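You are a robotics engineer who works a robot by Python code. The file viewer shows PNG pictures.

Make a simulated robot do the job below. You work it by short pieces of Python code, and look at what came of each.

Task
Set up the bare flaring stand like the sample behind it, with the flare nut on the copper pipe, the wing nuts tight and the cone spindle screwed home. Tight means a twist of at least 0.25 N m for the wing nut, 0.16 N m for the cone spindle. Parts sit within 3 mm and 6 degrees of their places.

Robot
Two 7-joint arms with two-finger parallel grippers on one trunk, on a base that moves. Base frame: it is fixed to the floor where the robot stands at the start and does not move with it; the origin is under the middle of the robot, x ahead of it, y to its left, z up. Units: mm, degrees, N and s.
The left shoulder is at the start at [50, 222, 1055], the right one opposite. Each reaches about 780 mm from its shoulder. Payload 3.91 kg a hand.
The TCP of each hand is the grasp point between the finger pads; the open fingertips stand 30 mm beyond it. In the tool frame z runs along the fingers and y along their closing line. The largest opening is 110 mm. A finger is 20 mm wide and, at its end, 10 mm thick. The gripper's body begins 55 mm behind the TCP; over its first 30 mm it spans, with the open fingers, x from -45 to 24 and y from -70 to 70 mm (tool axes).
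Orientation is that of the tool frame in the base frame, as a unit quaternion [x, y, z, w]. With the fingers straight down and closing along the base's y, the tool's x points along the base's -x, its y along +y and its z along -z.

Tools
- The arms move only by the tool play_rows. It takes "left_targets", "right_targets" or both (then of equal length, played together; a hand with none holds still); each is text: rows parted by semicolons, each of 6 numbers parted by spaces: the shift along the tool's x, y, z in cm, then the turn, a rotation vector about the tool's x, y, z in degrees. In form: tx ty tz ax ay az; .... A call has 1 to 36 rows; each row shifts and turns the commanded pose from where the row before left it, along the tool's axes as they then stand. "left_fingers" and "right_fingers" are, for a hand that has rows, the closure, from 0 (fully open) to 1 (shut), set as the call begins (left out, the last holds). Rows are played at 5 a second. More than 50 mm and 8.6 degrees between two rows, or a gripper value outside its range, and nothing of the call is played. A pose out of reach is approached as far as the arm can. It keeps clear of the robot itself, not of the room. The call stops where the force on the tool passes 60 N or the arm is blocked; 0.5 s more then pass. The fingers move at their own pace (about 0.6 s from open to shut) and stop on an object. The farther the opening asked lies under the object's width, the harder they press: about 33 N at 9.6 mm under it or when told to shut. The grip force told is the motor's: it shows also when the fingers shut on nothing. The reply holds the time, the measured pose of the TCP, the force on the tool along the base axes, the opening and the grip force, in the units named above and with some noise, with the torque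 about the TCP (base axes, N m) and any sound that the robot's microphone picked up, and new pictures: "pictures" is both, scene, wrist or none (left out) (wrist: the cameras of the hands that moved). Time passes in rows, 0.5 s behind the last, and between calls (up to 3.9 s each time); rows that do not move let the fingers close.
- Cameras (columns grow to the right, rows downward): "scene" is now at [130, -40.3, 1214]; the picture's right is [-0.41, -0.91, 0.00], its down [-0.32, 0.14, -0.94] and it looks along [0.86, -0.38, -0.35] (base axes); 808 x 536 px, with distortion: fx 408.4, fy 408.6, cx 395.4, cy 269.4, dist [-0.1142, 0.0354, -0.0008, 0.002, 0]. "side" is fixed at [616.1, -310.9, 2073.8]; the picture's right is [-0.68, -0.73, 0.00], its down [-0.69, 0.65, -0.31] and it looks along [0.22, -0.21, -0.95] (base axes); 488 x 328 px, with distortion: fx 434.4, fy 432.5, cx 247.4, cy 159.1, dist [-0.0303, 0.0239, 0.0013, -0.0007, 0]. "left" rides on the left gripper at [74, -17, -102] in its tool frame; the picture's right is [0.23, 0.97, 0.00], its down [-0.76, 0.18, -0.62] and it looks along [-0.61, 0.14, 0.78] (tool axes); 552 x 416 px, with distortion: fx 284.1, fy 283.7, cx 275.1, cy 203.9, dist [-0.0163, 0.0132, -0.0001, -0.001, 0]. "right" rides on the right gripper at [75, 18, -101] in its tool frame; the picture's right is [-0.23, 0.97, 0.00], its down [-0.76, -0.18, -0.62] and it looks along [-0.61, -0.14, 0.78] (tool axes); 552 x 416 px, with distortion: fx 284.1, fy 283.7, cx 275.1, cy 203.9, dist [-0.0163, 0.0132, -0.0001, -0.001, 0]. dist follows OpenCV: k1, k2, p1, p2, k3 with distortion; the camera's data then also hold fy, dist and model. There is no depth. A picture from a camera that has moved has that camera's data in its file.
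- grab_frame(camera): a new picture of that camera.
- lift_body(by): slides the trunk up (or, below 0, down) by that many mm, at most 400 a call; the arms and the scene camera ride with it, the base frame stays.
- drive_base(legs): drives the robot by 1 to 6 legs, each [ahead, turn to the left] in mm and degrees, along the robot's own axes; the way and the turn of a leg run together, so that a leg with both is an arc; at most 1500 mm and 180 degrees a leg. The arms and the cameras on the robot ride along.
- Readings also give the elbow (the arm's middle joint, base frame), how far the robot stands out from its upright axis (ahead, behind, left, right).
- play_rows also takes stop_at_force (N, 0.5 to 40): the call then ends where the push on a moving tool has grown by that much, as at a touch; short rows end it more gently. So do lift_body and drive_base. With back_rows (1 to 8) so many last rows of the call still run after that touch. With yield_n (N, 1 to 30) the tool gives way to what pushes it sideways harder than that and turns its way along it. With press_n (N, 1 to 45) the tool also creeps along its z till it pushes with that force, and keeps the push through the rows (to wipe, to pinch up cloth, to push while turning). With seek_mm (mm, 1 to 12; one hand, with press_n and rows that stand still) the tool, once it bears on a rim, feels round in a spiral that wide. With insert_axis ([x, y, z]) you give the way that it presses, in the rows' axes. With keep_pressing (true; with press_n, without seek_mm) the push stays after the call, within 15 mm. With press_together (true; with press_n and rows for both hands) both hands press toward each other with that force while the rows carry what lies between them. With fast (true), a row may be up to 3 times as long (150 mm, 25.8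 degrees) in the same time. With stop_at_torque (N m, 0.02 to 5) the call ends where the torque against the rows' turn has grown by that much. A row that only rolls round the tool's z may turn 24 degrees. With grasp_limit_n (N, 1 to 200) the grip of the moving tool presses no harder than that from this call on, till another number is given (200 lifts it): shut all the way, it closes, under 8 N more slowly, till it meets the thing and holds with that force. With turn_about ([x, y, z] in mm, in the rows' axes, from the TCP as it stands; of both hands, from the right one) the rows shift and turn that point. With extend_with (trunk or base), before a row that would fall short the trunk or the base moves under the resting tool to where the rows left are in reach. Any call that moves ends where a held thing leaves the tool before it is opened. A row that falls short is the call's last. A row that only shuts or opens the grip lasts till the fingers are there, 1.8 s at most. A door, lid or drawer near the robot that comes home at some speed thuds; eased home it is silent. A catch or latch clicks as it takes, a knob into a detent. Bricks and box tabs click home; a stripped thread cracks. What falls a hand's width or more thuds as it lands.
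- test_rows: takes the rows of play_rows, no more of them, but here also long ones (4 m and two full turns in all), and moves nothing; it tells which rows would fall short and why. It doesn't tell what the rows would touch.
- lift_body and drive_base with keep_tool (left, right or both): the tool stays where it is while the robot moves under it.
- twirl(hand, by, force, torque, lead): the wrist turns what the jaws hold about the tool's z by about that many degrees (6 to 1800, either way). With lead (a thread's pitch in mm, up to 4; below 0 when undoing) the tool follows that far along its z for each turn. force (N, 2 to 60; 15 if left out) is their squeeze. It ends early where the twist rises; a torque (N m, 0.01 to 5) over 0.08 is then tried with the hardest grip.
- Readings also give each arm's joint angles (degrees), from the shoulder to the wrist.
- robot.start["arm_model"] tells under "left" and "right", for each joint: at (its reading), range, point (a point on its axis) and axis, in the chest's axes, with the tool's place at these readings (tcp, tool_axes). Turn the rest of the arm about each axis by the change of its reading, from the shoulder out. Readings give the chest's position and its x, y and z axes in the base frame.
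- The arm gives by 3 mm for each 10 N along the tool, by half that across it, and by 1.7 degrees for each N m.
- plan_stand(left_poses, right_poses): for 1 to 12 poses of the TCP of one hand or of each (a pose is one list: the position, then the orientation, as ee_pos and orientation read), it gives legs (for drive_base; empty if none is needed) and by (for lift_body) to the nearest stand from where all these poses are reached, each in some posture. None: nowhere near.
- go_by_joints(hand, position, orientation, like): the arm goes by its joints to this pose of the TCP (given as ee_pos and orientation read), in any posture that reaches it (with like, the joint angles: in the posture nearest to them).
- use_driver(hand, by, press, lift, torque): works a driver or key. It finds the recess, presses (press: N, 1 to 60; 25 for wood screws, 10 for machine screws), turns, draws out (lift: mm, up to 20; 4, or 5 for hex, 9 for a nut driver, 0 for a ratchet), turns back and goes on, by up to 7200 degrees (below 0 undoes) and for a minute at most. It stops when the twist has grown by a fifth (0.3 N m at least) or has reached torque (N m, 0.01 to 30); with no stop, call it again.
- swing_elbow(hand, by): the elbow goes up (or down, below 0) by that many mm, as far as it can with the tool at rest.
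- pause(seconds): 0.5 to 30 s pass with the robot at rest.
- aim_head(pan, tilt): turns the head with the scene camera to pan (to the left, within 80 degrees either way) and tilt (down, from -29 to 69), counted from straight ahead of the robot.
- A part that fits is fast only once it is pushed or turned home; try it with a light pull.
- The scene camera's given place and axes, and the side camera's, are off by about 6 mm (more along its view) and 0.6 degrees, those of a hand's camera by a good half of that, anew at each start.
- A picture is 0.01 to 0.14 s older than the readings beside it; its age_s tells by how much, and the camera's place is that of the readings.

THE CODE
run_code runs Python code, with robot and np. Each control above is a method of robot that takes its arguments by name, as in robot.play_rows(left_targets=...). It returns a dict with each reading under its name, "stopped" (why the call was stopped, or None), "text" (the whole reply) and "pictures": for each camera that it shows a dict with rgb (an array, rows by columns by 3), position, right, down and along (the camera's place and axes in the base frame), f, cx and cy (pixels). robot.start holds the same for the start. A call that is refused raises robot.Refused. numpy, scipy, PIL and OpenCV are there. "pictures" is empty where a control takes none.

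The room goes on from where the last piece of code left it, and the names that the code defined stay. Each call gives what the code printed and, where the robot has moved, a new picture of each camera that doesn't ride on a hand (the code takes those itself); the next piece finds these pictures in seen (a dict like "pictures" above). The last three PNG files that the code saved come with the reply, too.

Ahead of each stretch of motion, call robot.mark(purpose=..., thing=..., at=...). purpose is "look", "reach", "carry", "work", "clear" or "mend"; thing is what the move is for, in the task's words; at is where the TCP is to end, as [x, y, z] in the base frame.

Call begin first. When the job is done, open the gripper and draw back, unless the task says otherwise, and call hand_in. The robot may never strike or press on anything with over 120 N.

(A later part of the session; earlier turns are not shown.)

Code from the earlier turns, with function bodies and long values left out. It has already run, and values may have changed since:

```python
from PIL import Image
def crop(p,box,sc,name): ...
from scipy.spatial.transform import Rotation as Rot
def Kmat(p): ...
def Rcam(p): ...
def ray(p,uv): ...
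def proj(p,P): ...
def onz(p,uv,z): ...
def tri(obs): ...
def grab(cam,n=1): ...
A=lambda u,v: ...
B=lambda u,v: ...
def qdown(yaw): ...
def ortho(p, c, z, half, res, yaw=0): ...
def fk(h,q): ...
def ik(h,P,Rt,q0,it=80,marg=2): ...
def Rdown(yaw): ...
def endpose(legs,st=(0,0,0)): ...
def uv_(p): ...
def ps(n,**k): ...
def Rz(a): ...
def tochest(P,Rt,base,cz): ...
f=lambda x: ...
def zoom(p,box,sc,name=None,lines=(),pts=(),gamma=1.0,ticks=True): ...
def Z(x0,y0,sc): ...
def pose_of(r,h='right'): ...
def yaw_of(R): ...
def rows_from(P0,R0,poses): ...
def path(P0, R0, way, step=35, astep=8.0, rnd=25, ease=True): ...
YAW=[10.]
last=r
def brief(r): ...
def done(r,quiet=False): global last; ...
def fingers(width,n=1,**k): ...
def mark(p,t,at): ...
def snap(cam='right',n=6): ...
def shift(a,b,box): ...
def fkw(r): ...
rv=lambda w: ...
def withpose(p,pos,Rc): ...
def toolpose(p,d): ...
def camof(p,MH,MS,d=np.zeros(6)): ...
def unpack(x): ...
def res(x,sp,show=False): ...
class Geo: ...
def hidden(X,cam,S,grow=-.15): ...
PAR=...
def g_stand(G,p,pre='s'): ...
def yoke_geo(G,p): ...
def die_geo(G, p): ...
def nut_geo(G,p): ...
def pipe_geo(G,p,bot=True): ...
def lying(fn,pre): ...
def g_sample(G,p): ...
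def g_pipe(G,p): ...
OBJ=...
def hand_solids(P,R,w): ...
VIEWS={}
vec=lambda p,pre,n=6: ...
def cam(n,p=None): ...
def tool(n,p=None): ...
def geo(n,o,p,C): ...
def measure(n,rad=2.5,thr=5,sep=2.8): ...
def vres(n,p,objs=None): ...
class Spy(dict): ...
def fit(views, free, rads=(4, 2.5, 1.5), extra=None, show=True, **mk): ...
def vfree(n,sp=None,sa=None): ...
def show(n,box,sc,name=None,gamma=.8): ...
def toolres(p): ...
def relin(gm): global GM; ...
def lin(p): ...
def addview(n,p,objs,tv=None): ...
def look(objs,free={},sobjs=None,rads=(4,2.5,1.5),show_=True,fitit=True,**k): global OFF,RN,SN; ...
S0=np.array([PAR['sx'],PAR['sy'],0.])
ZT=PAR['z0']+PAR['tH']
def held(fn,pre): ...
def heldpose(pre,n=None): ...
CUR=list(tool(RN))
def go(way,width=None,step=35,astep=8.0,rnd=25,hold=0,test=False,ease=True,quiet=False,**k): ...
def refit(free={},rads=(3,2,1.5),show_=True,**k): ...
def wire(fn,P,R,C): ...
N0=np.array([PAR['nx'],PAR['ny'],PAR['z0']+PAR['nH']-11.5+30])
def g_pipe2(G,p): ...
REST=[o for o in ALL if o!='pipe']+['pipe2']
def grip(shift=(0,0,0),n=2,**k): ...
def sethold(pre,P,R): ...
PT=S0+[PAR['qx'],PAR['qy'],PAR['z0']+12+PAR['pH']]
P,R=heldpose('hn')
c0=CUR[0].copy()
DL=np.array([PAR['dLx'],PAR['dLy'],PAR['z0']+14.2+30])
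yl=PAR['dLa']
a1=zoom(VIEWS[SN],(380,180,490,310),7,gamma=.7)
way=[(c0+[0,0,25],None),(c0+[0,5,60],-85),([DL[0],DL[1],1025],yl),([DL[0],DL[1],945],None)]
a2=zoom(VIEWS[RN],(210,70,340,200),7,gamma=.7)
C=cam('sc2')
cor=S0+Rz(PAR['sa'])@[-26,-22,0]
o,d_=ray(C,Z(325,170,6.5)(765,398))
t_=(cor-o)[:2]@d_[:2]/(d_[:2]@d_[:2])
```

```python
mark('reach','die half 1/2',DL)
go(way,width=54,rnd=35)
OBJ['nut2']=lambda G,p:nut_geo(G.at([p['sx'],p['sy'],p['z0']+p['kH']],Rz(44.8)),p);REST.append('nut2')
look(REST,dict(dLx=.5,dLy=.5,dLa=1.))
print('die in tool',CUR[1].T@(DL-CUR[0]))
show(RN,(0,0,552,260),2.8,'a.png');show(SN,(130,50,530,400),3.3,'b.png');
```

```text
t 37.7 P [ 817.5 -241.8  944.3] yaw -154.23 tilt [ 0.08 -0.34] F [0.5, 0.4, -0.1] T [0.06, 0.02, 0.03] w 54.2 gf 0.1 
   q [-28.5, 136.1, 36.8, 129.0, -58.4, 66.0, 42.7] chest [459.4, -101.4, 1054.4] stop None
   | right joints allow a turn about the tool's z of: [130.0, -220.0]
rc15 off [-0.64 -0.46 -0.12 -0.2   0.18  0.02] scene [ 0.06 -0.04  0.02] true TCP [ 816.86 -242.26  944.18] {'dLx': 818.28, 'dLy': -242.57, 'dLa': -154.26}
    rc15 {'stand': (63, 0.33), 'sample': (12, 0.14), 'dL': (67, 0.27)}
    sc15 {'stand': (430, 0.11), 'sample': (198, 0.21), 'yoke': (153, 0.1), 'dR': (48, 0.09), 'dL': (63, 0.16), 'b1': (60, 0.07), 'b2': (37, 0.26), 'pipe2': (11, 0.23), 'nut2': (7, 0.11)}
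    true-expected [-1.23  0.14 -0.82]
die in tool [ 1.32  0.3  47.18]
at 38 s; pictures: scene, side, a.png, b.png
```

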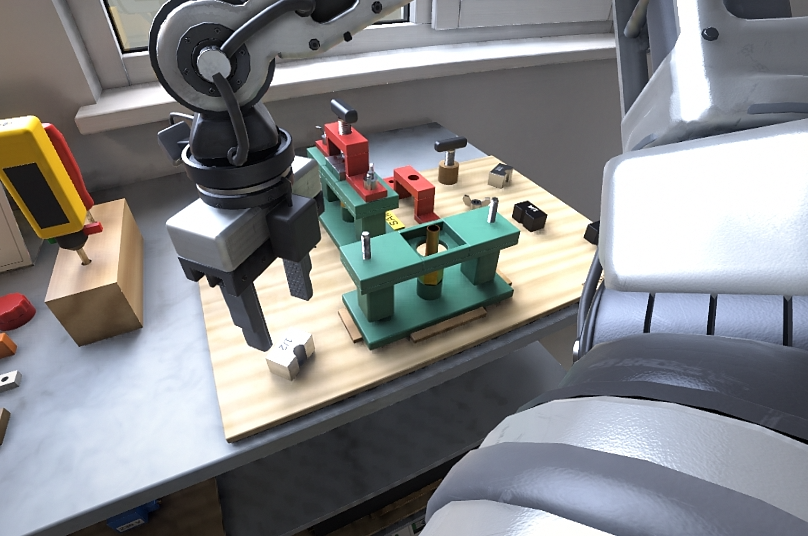

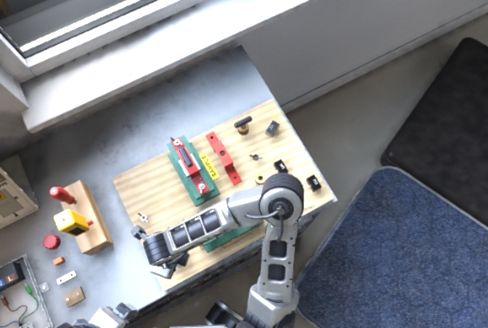

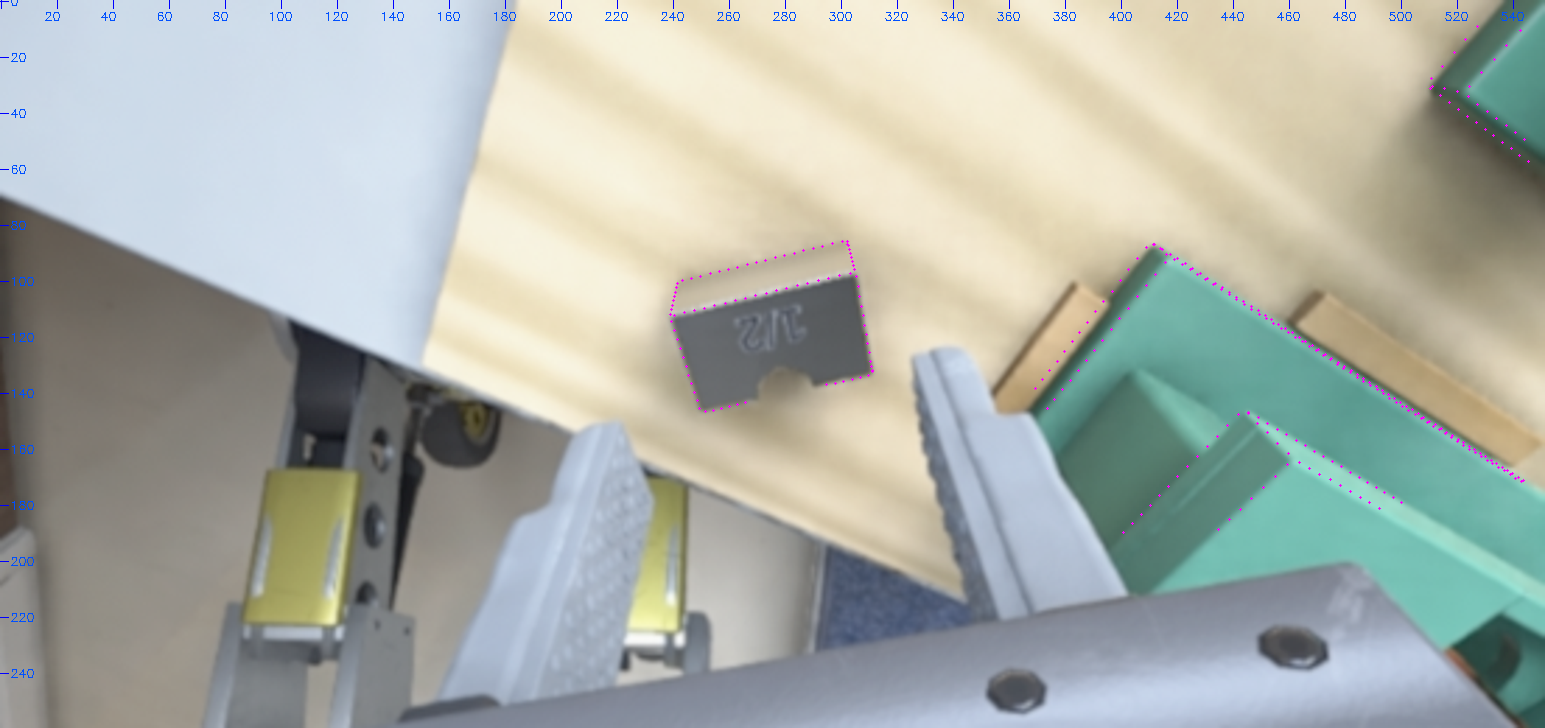

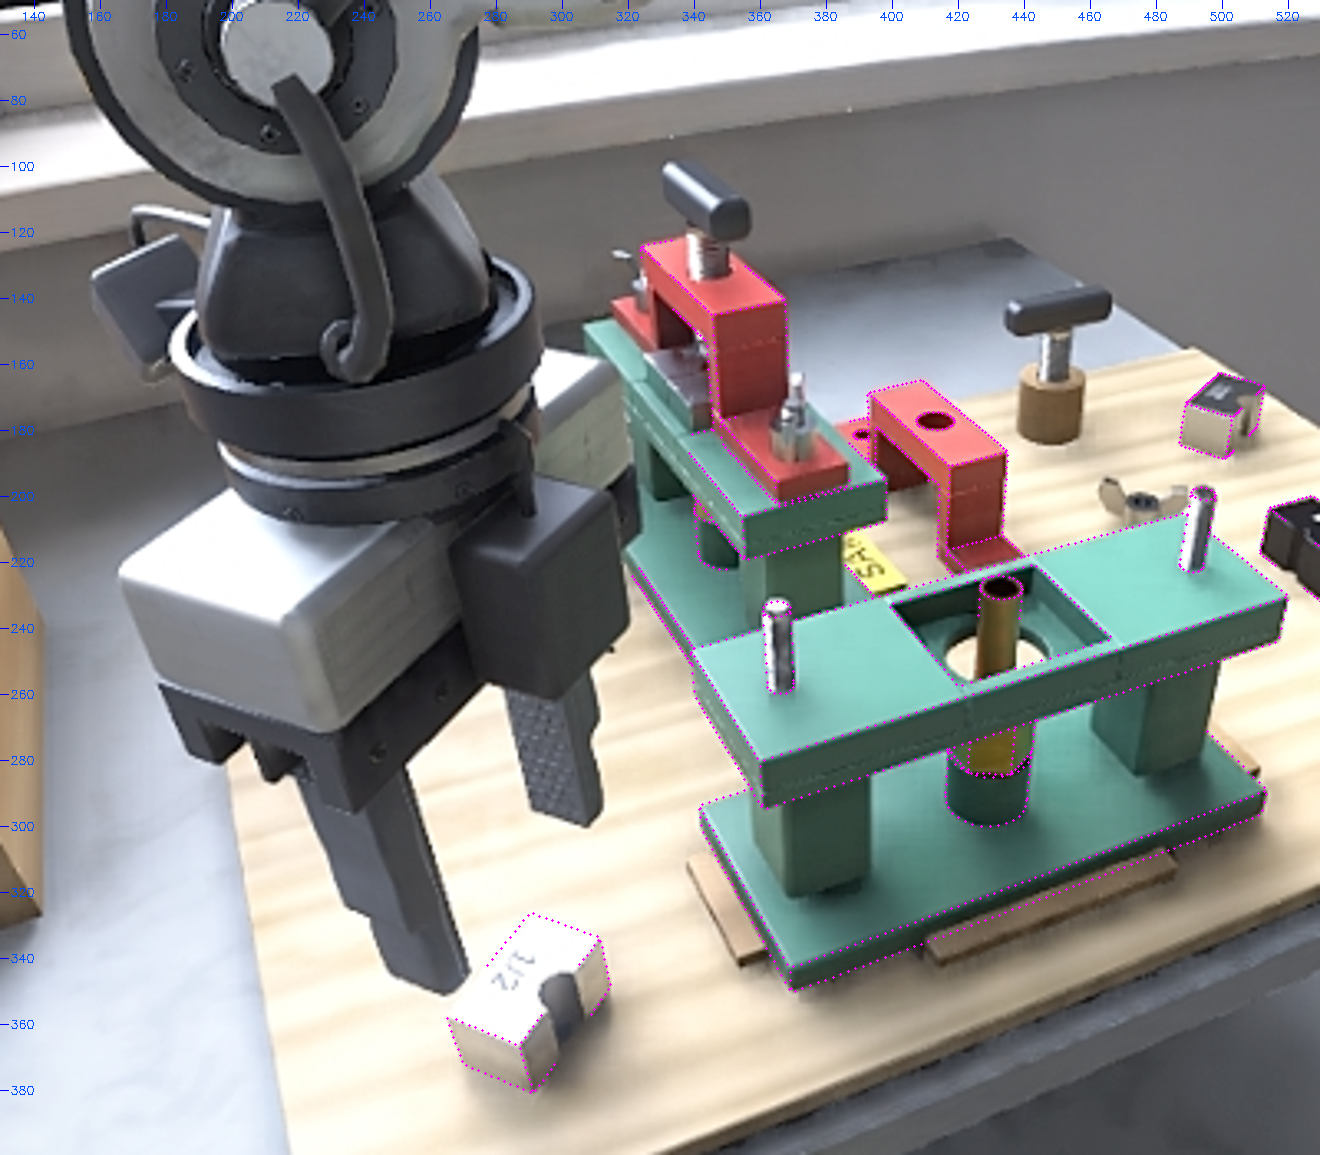

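```python
DL=np.array([PAR['dLx'],PAR['dLy'],PAR['z0']+14.0+30]);yl=PAR['dLa']
go([(DL+[0,0,30],yl),(DL,None)],step=18,hold=1)
look(REST,dict(dLx=.3,dLy=.3,dLa=.5));print('die in tool',CUR[1].T@(DL-CUR[0]))
assert np.linalg.norm(DL-CUR[0])<3.5
grip(DL-CUR[0])
assert 38<last['right_grip_width']<45
sethold('hd',[PAR['dLx'],PAR['dLy'],PAR['z0']],Rz(PAR['dLa']));OBJ['hdie']=held(die_geo,'hd');REST.remove('dL')
VV=Rz(PAR['sa'])@[1,0,0];UU=Rz(PAR['sa'])@[0,-1,0];SA=PAR['sa']
suv=lambda P:np.array([(P-S0)@UU,(P-S0)@VV,P[2]])
mark('carry','die half 1/2',S0+12.5*VV+[0,0,970])
go([(DL+[0,0,40],None),([DL[0],DL[1],1035],yl+20),(S0+20*VV+[0,0,1035],SA-180),(S0+20*VV+[0,0,989],None)],step=30,rnd=35,hold=1)
look(REST+['hdie'],dict(hdx=1.,hdy=.3,hdz=.7,hda=1.,hdry=1.,qx=1.,qy=1.))
P,R=heldpose('hd');print('die bottom',suv(P),np.degrees(R[:2,2]),np.degrees(np.arctan2(R[1,0],R[0,0]))-SA)
show(RN,(150,40,400,220),5,'a.png');show(SN,(360,150,490,290),8,'b.png');
```

```text
t 38.9 P [ 818.6 -243.1  904.5] yaw -154.23 tilt [ 0.96 -0.6 ] F [-0.9, -2.2, 20.6] T [-0.65, -0.22, -0.05] w 54.7 gf 1.4 
   q [-35.9, 135.6, 36.6, 131.0, -67.6, 61.7, 48.2] chest [459.4, -101.1, 1054.6] stop None
   | right joints allow a turn about the tool's z of: [130.0, -220.0]
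rc16 off [ 2.43  0.43  2.33 -0.03 -0.02  0.  ] scene [0.05 0.   0.16] true TCP [ 821.03 -242.67  906.83] {'dLx': 818.1, 'dLy': -242.99, 'dLa': -154.54}
    rc16 {'stand': (13, 0.08), 'dL': (43, 0.24)}
    sc16 {'stand': (425, 0.12), 'sample': (254, 0.17), 'yoke': (156, 0.09), 'dR': (47, 0.14), 'dL': (35, 0.54), 'b1': (59, 0.07), 'b2': (14, 0.17), 'pipe2': (11, 0.25), 'nut2': (7, 0.12)}
    true-expected [ 2.74 -0.1  10.03]
die in tool [-2.53 -1.46  9.98]
Traceback (most recent call last):
  File "code29", line 5, in <module>
    assert np.linalg.norm(DL-CUR[0])<3.5
           ^^^^^^^^^^^^^^^^^^^^^^^^^^^^^
AssertionError
at 39 s; pictures: scene, side
```

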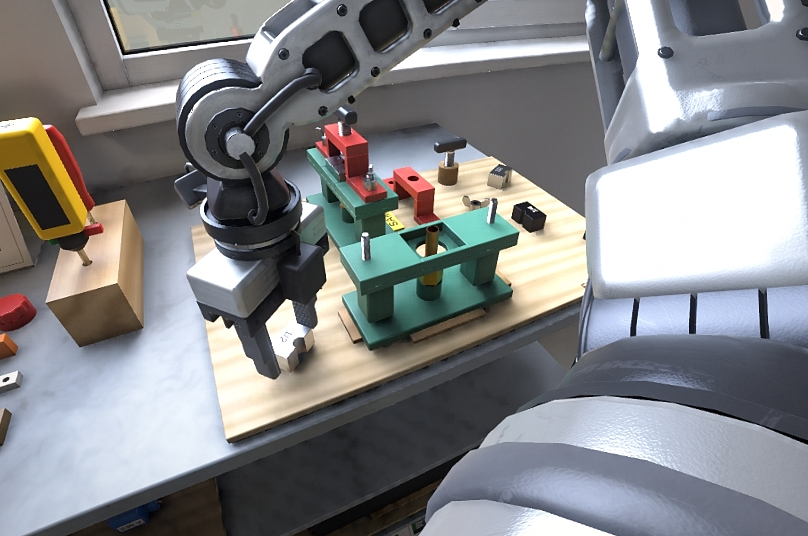

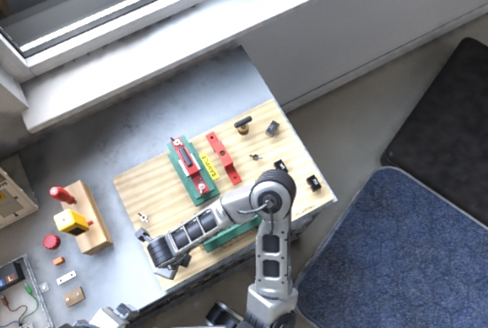

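```python
show(RN,(130,40,480,240),4.4,'a.png');show(SN,(220,270,380,400),8,'b.png');zoom(VIEWS['rc15'],(200,60,380,180),7,'c.png');
```

```text
at 39 s; pictures: a.png, b.png, c.png
```

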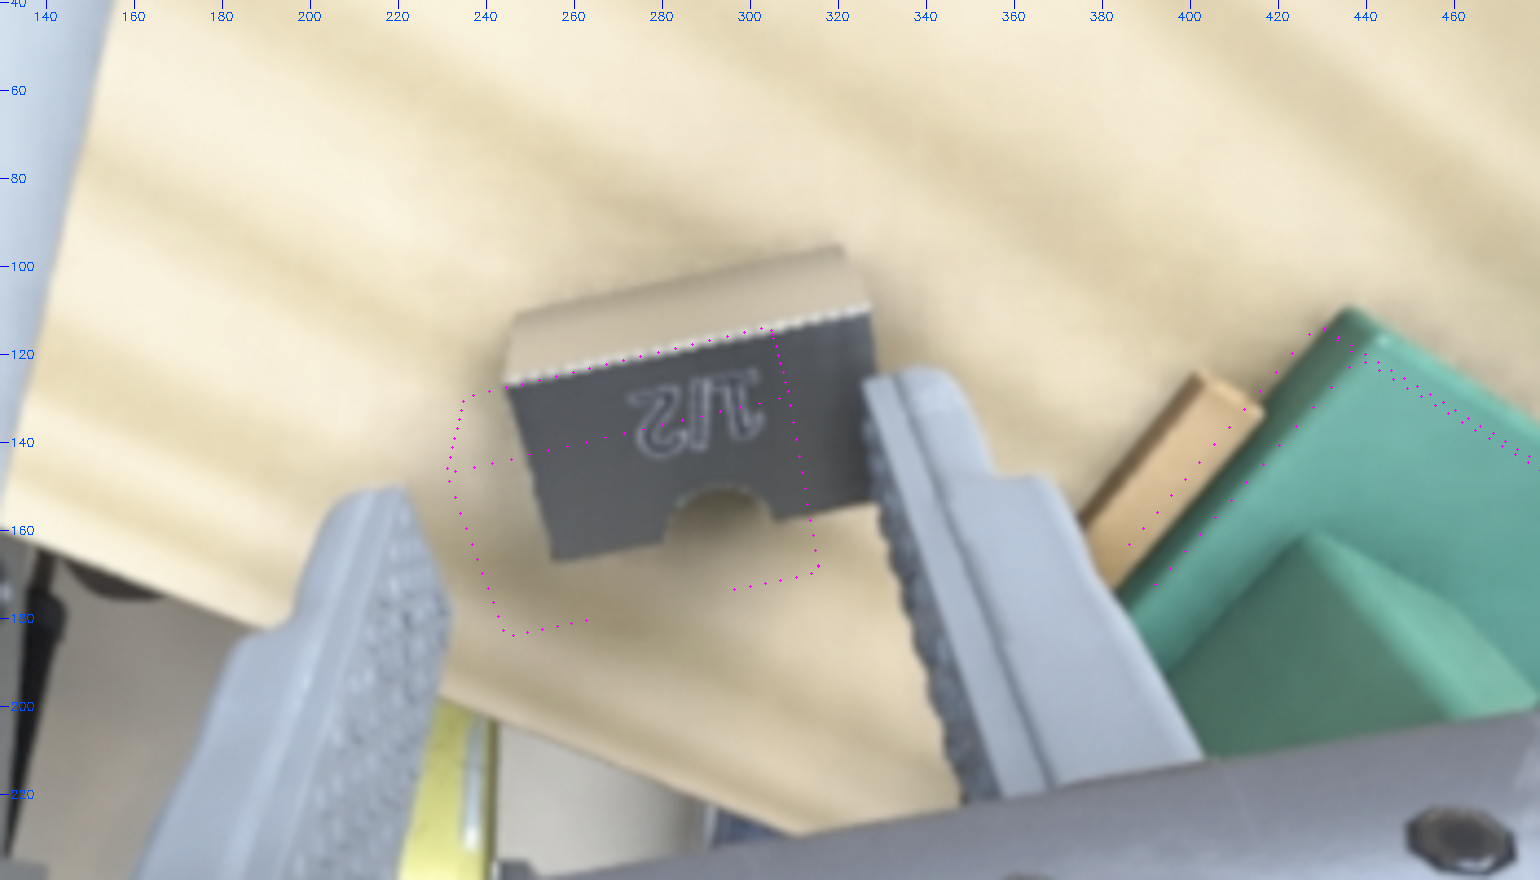

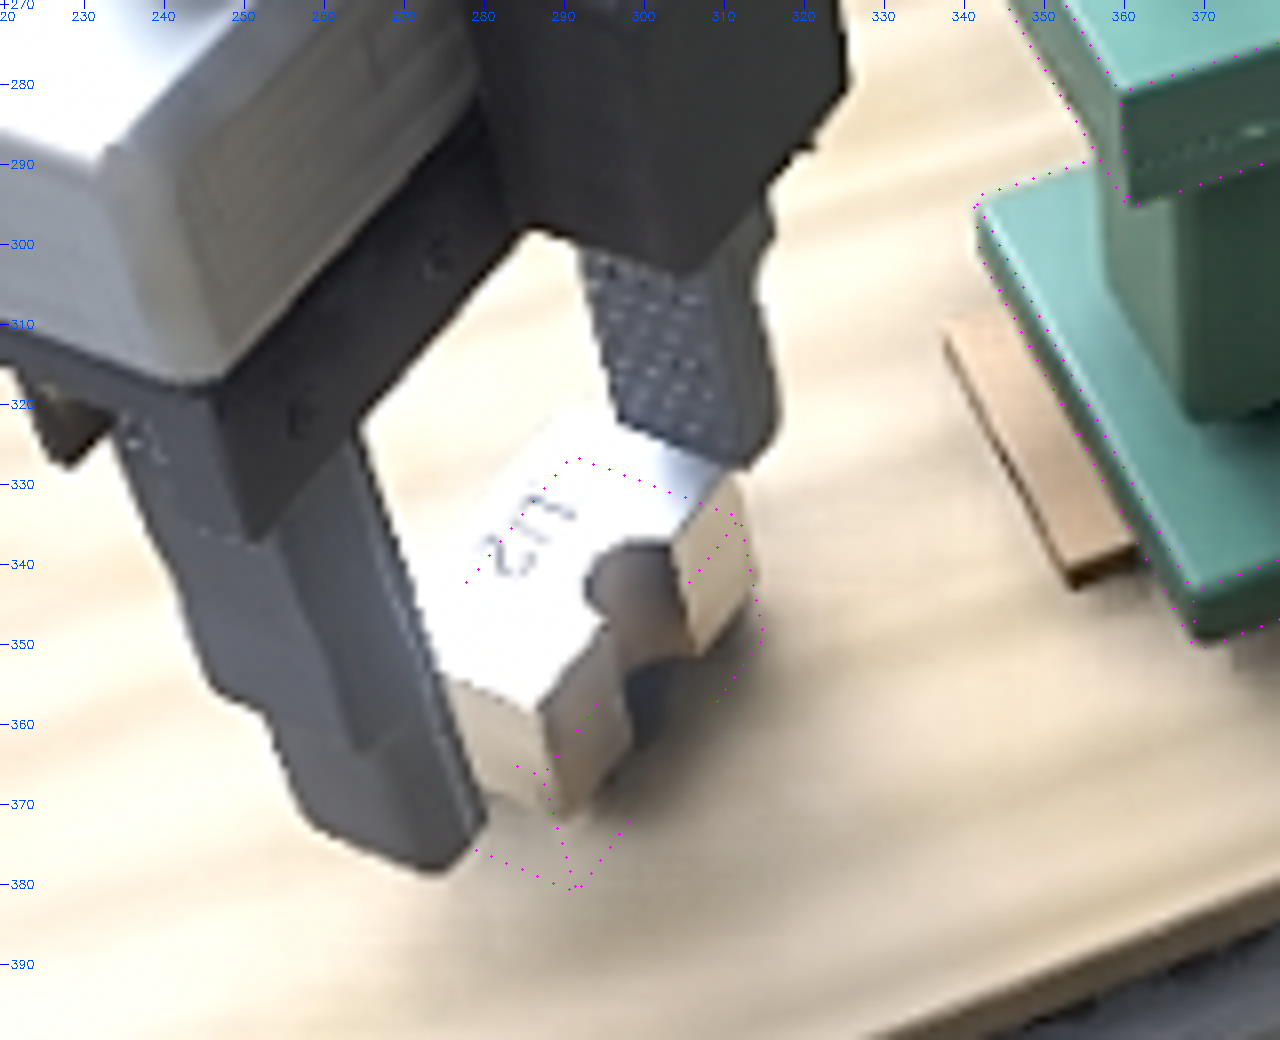

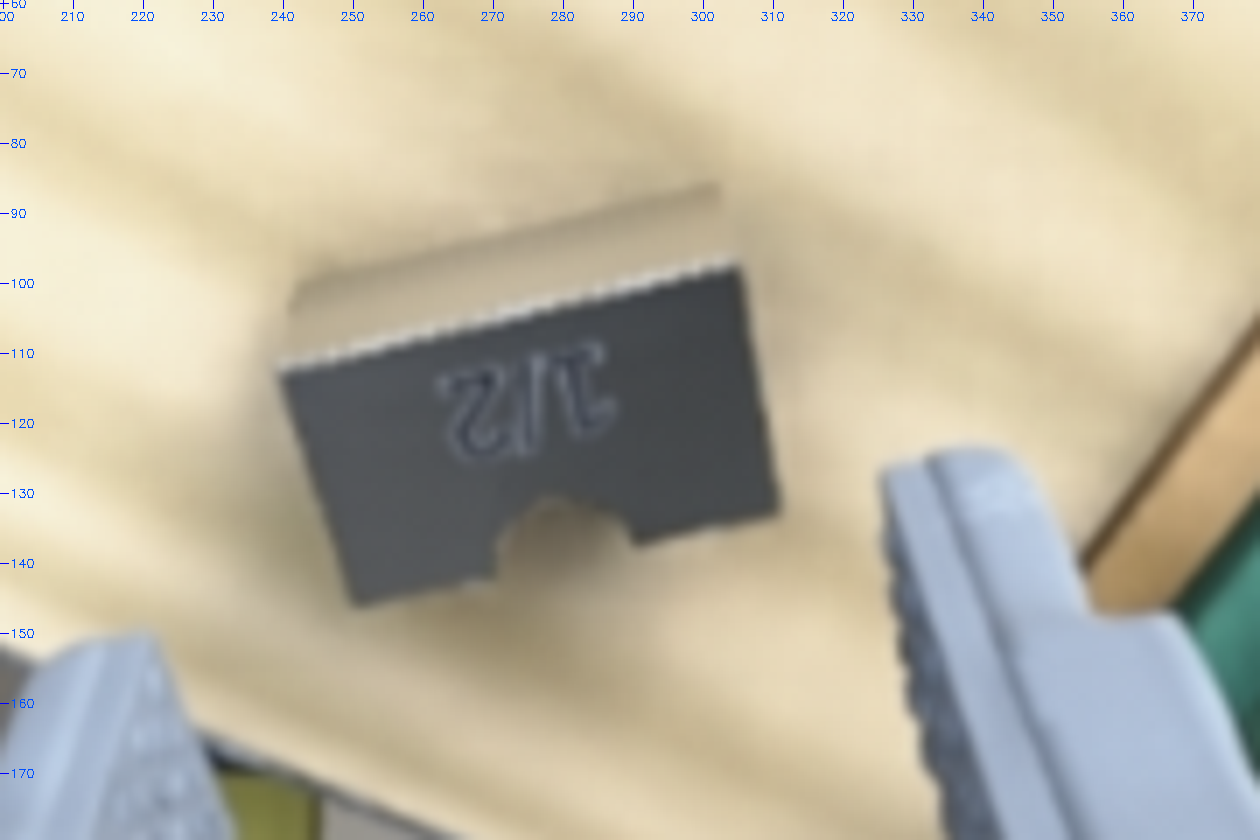

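```python
CUR[:]=[DL.copy(),Rdown(yl)]
mark('mend','die half 1/2',DL+[0,0,15])
go([(DL+[0,0,15],None)],step=6,hold=1)
OFF=np.array([-.6,-.4,0])
look(REST,fitit=False)
show(RN,(130,40,552,240),3.7,'a.png');show(SN,(220,270,380,400),8,'b.png');
```

```text
t 40.0 P [ 820.4 -242.1  911. ] yaw -154.12 tilt [0.17 0.27] F [0.3, -0.5, -0.5] T [0.03, 0.04, 0.02] w 53.9 gf 0.1 
   q [-34.9, 134.5, 37.0, 130.2, -65.5, 62.8, 46.1] chest [459.2, -102.4, 1055.6] stop None
   | right joints allow a turn about the tool's z of: [130.0, -220.0]
at 40 s; pictures: scene, side, a.png, b.png
```

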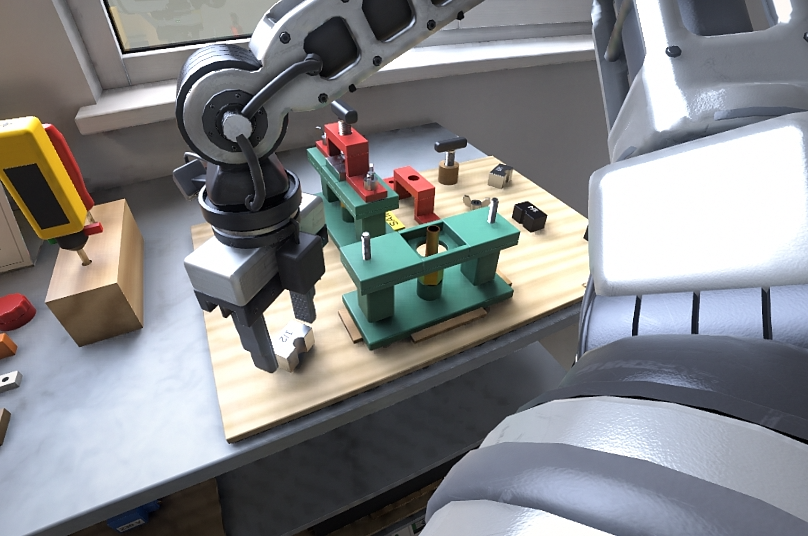

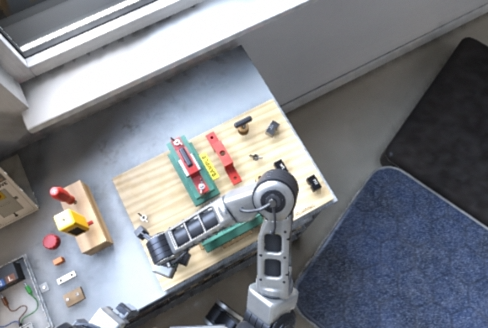

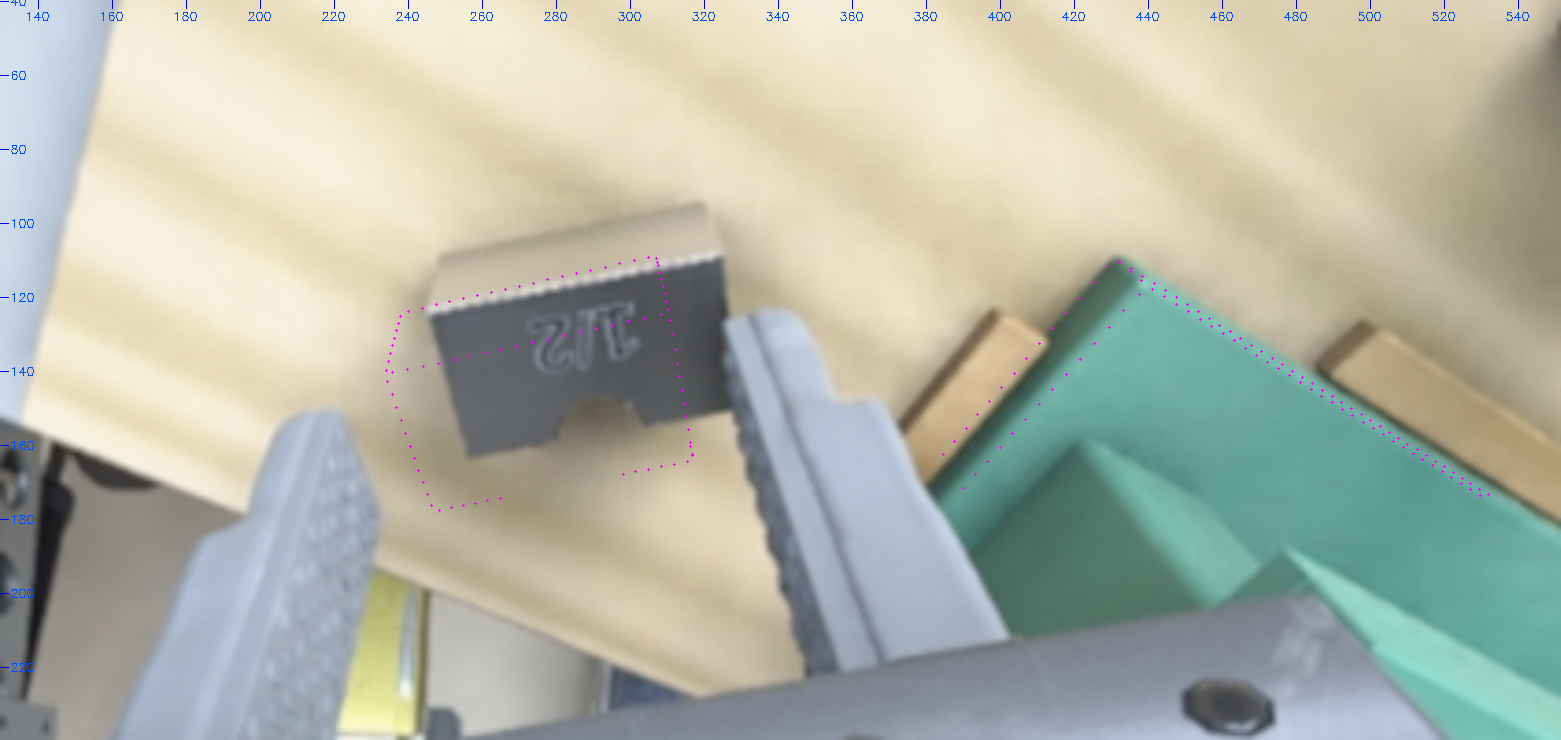

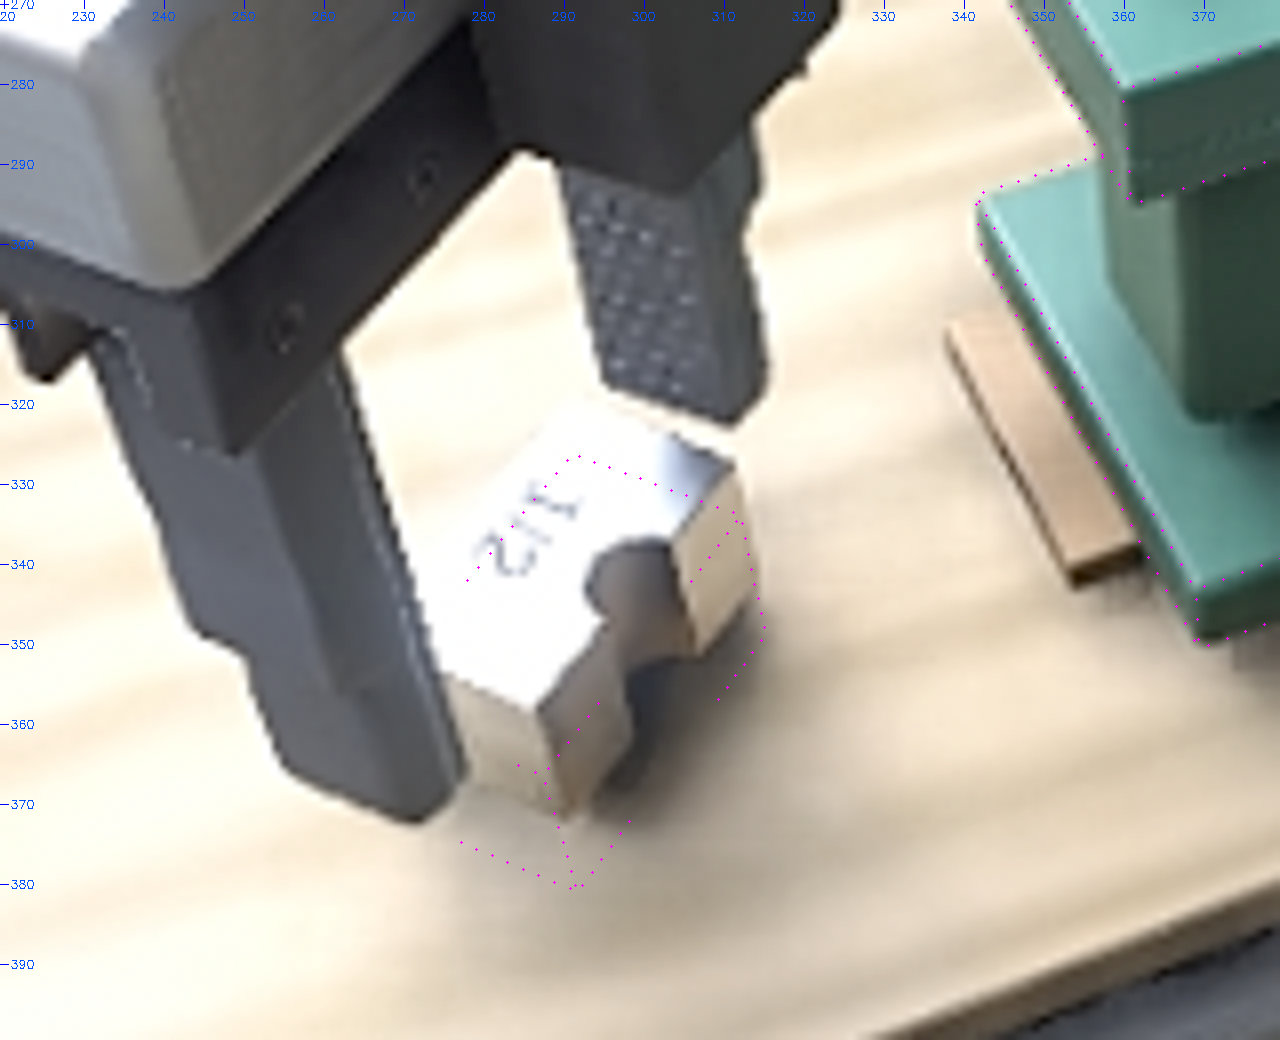

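```python
z_=Z(130,40,3.7);C=cam(RN);c_=np.mean([onz(C,z_(*u),875.8) for u in [(722,255),(468,458)]],0);PAR.update(dLx=c_[0],dLy=c_[1])
refit(dict(dLx=3.,dLy=3.,dLa=3.),(4,3,2,1.5))
DL=np.array([PAR['dLx'],PAR['dLy'],PAR['z0']+14.0+30]);yl=PAR['dLa']
mark('mend','die half 1/2',DL)
go([([DL[0],DL[1],CUR[0][2]-.5],yl)],width=58,step=5)
go([(DL,None)],step=5,stop_at_force=5)
look(REST,dict(dLx=.3,dLy=.3,dLa=.5));print('die in tool',CUR[1].T@(DL-CUR[0]))
show(RN,(130,40,552,240),3.7,'a.png');show(SN,(220,270,380,400),8,'b.png');
```

```text
rc17 off [-0.95 -0.79  1.27 -0.11  0.1  -0.02] scene [ 0.   -0.09  0.14] true TCP [ 819.45 -242.89  912.27] {'dLx': 827.41, 'dLy': -247.95, 'dLa': -156.18}
    rc17 {'stand': (14, 0.12), 'dL': (67, 0.33)}
    sc17 {'stand': (428, 0.11), 'sample': (232, 0.18), 'yoke': (152, 0.1), 'dR': (48, 0.12), 'dL': (44, 0.14), 'b1': (62, 0.07), 'b2': (15, 0.07), 'pipe2': (11, 0.2), 'nut2': (7, 0.18)}
    true-expected [ 1.17 -0.33  0.47]
t 40.8 P [ 829.7 -248.3  910.8] yaw -156.10 tilt [0.15 0.38] F [-0.9, -0.4, -1.0] T [0.02, -0.02, 0.0] w 58.4 gf 0.1 
   q [-34.8, 133.8, 36.1, 128.9, -65.5, 63.2, 46.0] chest [459.2, -102.4, 1055.7] stop None
   | right joints allow a turn about the tool's z of: [130.0, -220.0]
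t 42.0 P [ 827.9 -249.3  897.3] yaw -156.10 tilt [0.15 0.38] F [-0.2, 0.0, 0.2] T [-0.01, -0.02, -0.02] w 58.4 gf 0.1 
   q [-36.6, 134.4, 34.9, 129.5, -67.8, 60.8, 47.2] chest [459.2, -102.4, 1055.7] stop None
   | right joints allow a turn about the tool's z of: [130.0, -220.0]
rc18 off [-1.92  0.85  0.74 -0.15  0.07 -0.16] scene [ 0.03 -0.06  0.07] true TCP [ 825.98 -248.45  898.04] {'dLx': 827.27, 'dLy': -247.94, 'dLa': -156.26}
    rc18 {'stand': (36, 0.09), 'dL': (72, 0.2)}
    sc18 {'stand': (428, 0.11), 'sample': (251, 0.17), 'yoke': (152, 0.1), 'dR': (48, 0.11), 'dL': (48, 0.14), 'b1': (60, 0.07), 'b2': (16, 0.07), 'pipe2': (11, 0.25), 'nut2': (7, 0.18)}
    true-expected [-1.43 -0.5   1.24]
die in tool [1.51 0.12 1.24]
at 42 s; pictures: scene, side, a.png, b.png
```

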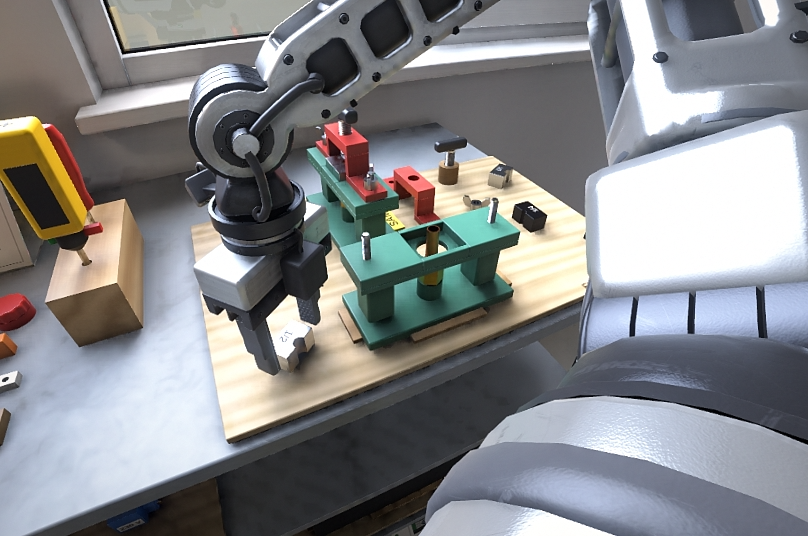

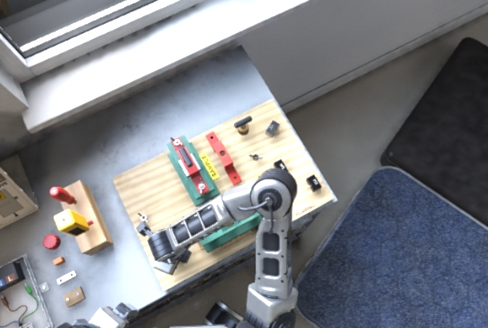

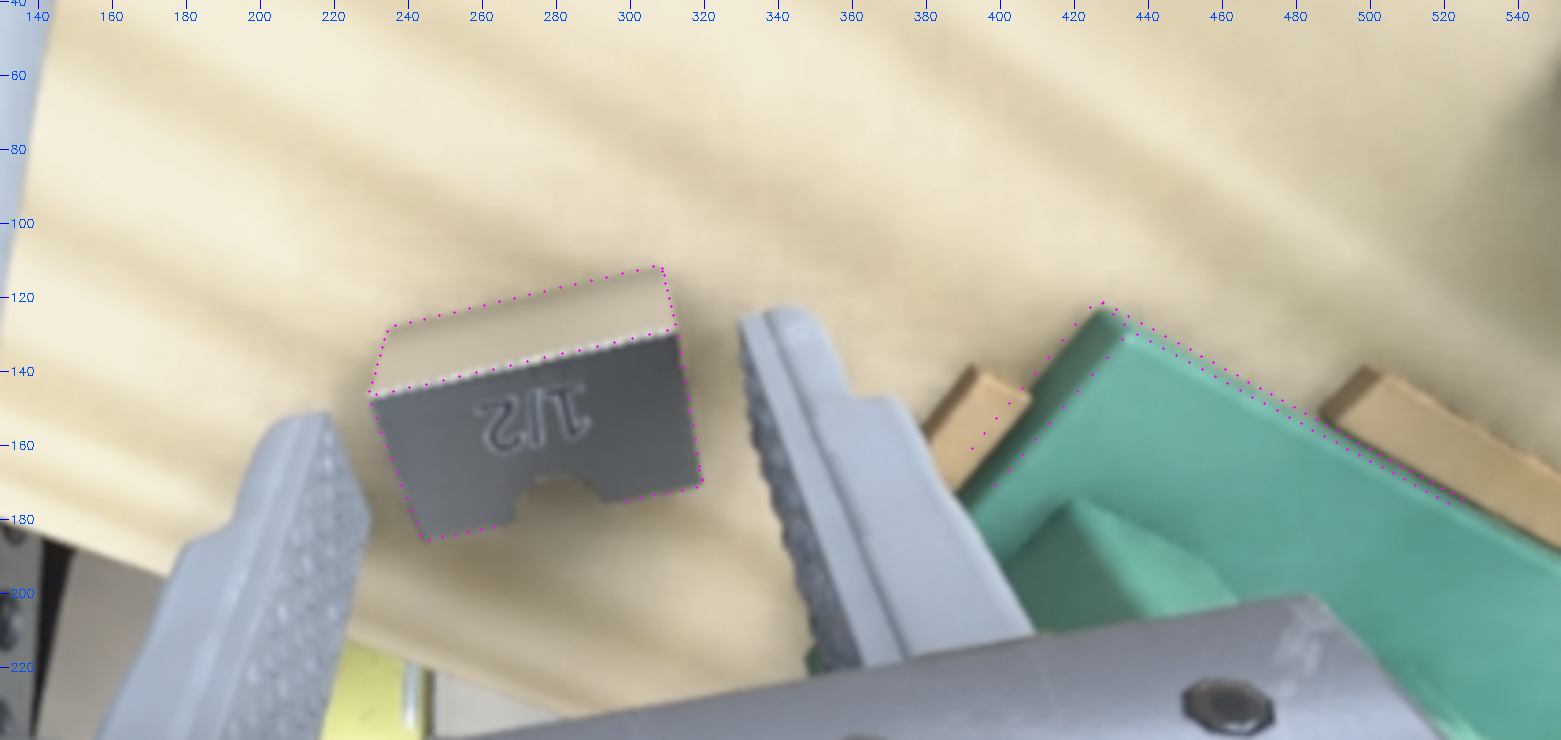

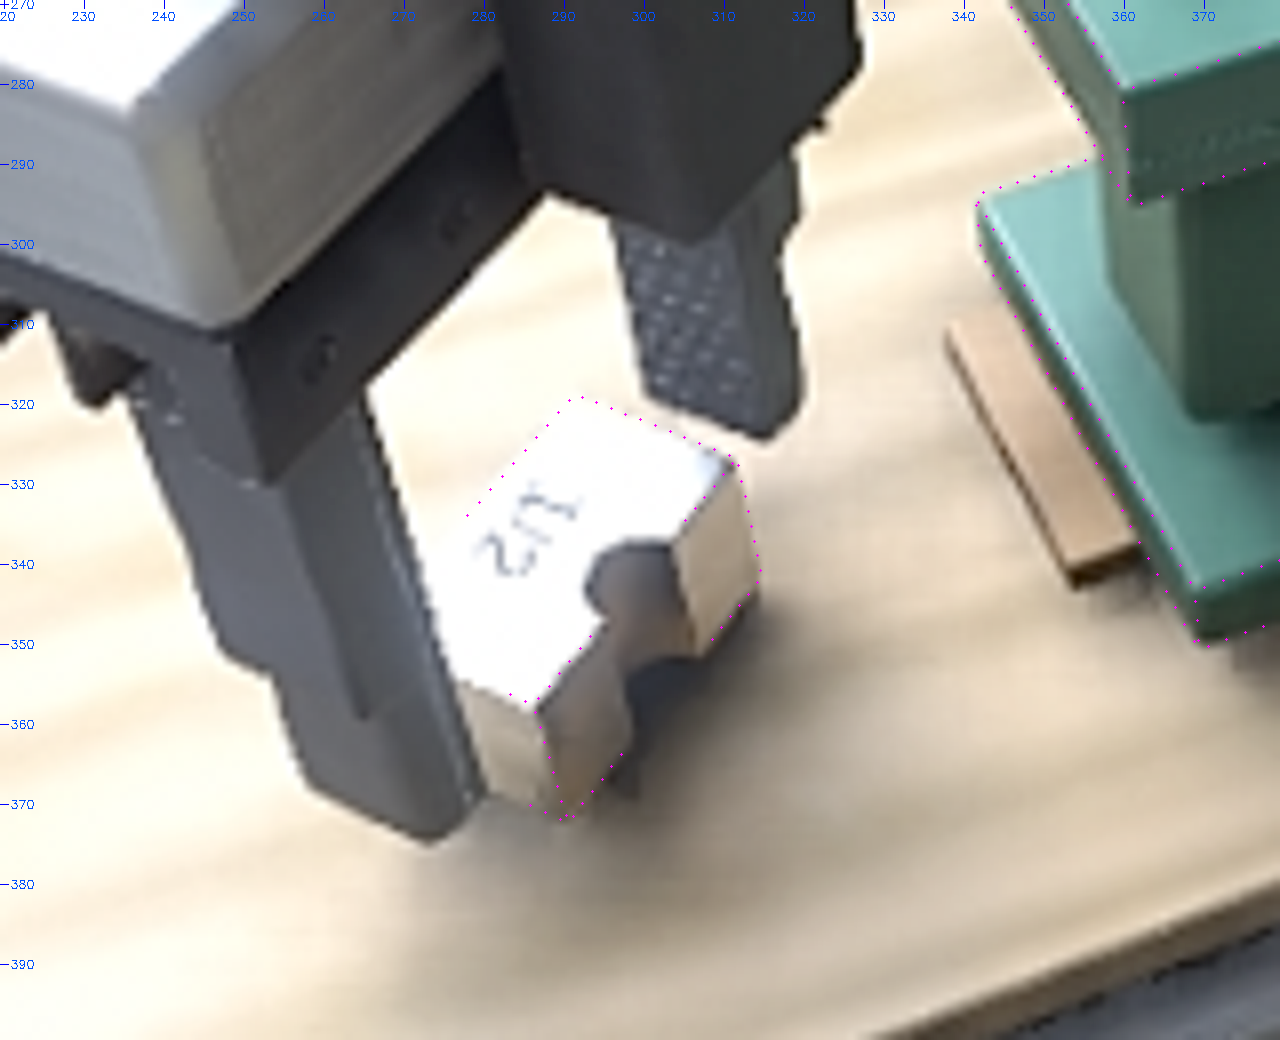

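```python
def path(P0,R0,way,step=35,astep=8.0,rnd=25,ease=True):
    y0=YAW[0]+((yaw_of(R0)-YAW[0]+180)%360-180)
    tilt=Rot.from_matrix(R0@Rdown(y0).T).as_rotvec()
    W=[np.r_[P0,y0]]
    for P,y in way: W.append(np.r_[P,W[-1][3] if y is None else y])
    W=np.array(W,float);D=[W[0]]
    for i in range(1,len(W)-1):
        l0=np.linalg.norm((W[i]-W[i-1])[:3])+1e-9;l1=np.linalg.norm((W[i+1]-W[i])[:3])+1e-9
        A_=W[i]+(W[i-1]-W[i])*min(.5,rnd/l0);B_=W[i]+(W[i+1]-W[i])*min(.5,rnd/l1)
        for t in np.linspace(0,1,12): D.append((1-t)**2*A_+2*t*(1-t)*W[i]+t*t*B_)
    D.append(W[-1]);D=np.array(D);d=np.diff(D,axis=0)
    c=np.r_[0,np.cumsum(np.maximum(np.linalg.norm(d[:,:3],axis=1)/step,np.abs(d[:,3])/astep))]
    for n in range(1,80):
        i=np.arange(n);w=np.minimum(1,np.minimum((i+1)*9/step,(2.5*1.7**(n-1-i))/step)) if ease else np.ones(n)
        if w.sum()>=c[-1]-1e-6: break
    out=[]
    for u in np.cumsum(w)/w.sum():
        x=np.array([np.interp(u*c[-1],c,D[:,k]) for k in range(4)])
        out.append((x[:3],Rot.from_rotvec(tilt*(1-u*TG)).as_matrix()@Rdown(x[3])))
    return out,W[-1][3]
TG=.7
grip((DL-CUR[0])*.6)
assert 38<last['right_grip_width']<45
sethold('hd',[PAR['dLx'],PAR['dLy'],PAR['z0']],Rz(PAR['dLa']));OBJ['hdie']=held(die_geo,'hd');REST.remove('dL')
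VV=Rz(PAR['sa'])@[1,0,0];UU=Rz(PAR['sa'])@[0,-1,0];SA=PAR['sa']
suv=lambda P:np.array([(P-S0)@UU,(P-S0)@VV,P[2]])
mark('carry','die half 1/2',S0+12.5*VV+[0,0,970])
go([(DL+[0,0,40],None),([DL[0],DL[1],1040],yl+20),(S0+17*VV+[0,0,1040],SA-180),(S0+17*VV+[0,0,1002],None)],step=30,rnd=35,hold=1)
look(REST+['hdie'],dict(hdx=1.,hdy=.3,hdz=.7,hda=1.,hdry=1.,qx=1.,qy=1.))
def dierep():
    P,R=heldpose('hd');print('die bottom',suv(P),'tilt',np.degrees(R[:2,2]),'yaw',(np.degrees(np.arctan2(R[1,0],R[0,0]))-SA+90)%180-90);return P
dierep()
show(RN,(150,40,400,220),5,'a.png');show(SN,(360,150,490,290),8,'b.png');
```

```text
t 43.0 P [ 828.  -246.8  896.2] yaw -156.10 tilt [0.15 0.38] F [0.0, 0.0, -0.5] T [-0.02, 0.0, 0.01] w 42.7 gf 33.7 
   q [-36.9, 134.7, 34.9, 129.2, -67.8, 60.7, 47.2] chest [459.2, -102.4, 1055.7] stop None
   | right joints allow a turn about the tool's z of: [130.0, -220.0]
t 46.3 P [ 799.5 -387.3  999.6] yaw -105.21 tilt [-0.02 -0.16] F [-0.1, -0.5, -2.8] T [-0.02, -0.01, 0.0] w 42.7 gf 33.2 
   q [-13.0, 95.8, 41.0, 127.6, -67.7, 108.2, -20.4] chest [459.3, -102.4, 1055.9] stop None
   | right joints allow a turn about the tool's z of: [190.0, -150.0]
rc19 off [-0.94  1.06  1.12 -0.04 -0.03  0.03] scene [ 0.09 -0.13 -0.03] true TCP [ 798.56 -386.24 1000.72] {'hdx': 0.88, 'hdy': 0.16, 'hdz': 44.26, 'hda': -0.37, 'hdry': 0.6, 'qx': -0.06, 'qy': 0.14}
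    rc19 {'stand': (127, 0.13), 'sample': (183, 0.21), 'yoke': (218, 0.18), 'hdie': (39, 0.12)}
    sc19 {'stand': (399, 0.12), 'sample': (344, 0.17), 'yoke': (2, 0.19), 'dR': (48, 0.09), 'b1': (61, 0.08), 'b2': (58, 0.11), 'nut2': (7, 0.13), 'hdie': (41, 0.12)}
    true-expected [ 1.26  1.66 -1.28]
die bottom [  0.99  19.67 956.46] tilt [-0.17 -0.38] yaw -0.3069967541491678
at 46 s; pictures: scene, side, a.png, b.png
```

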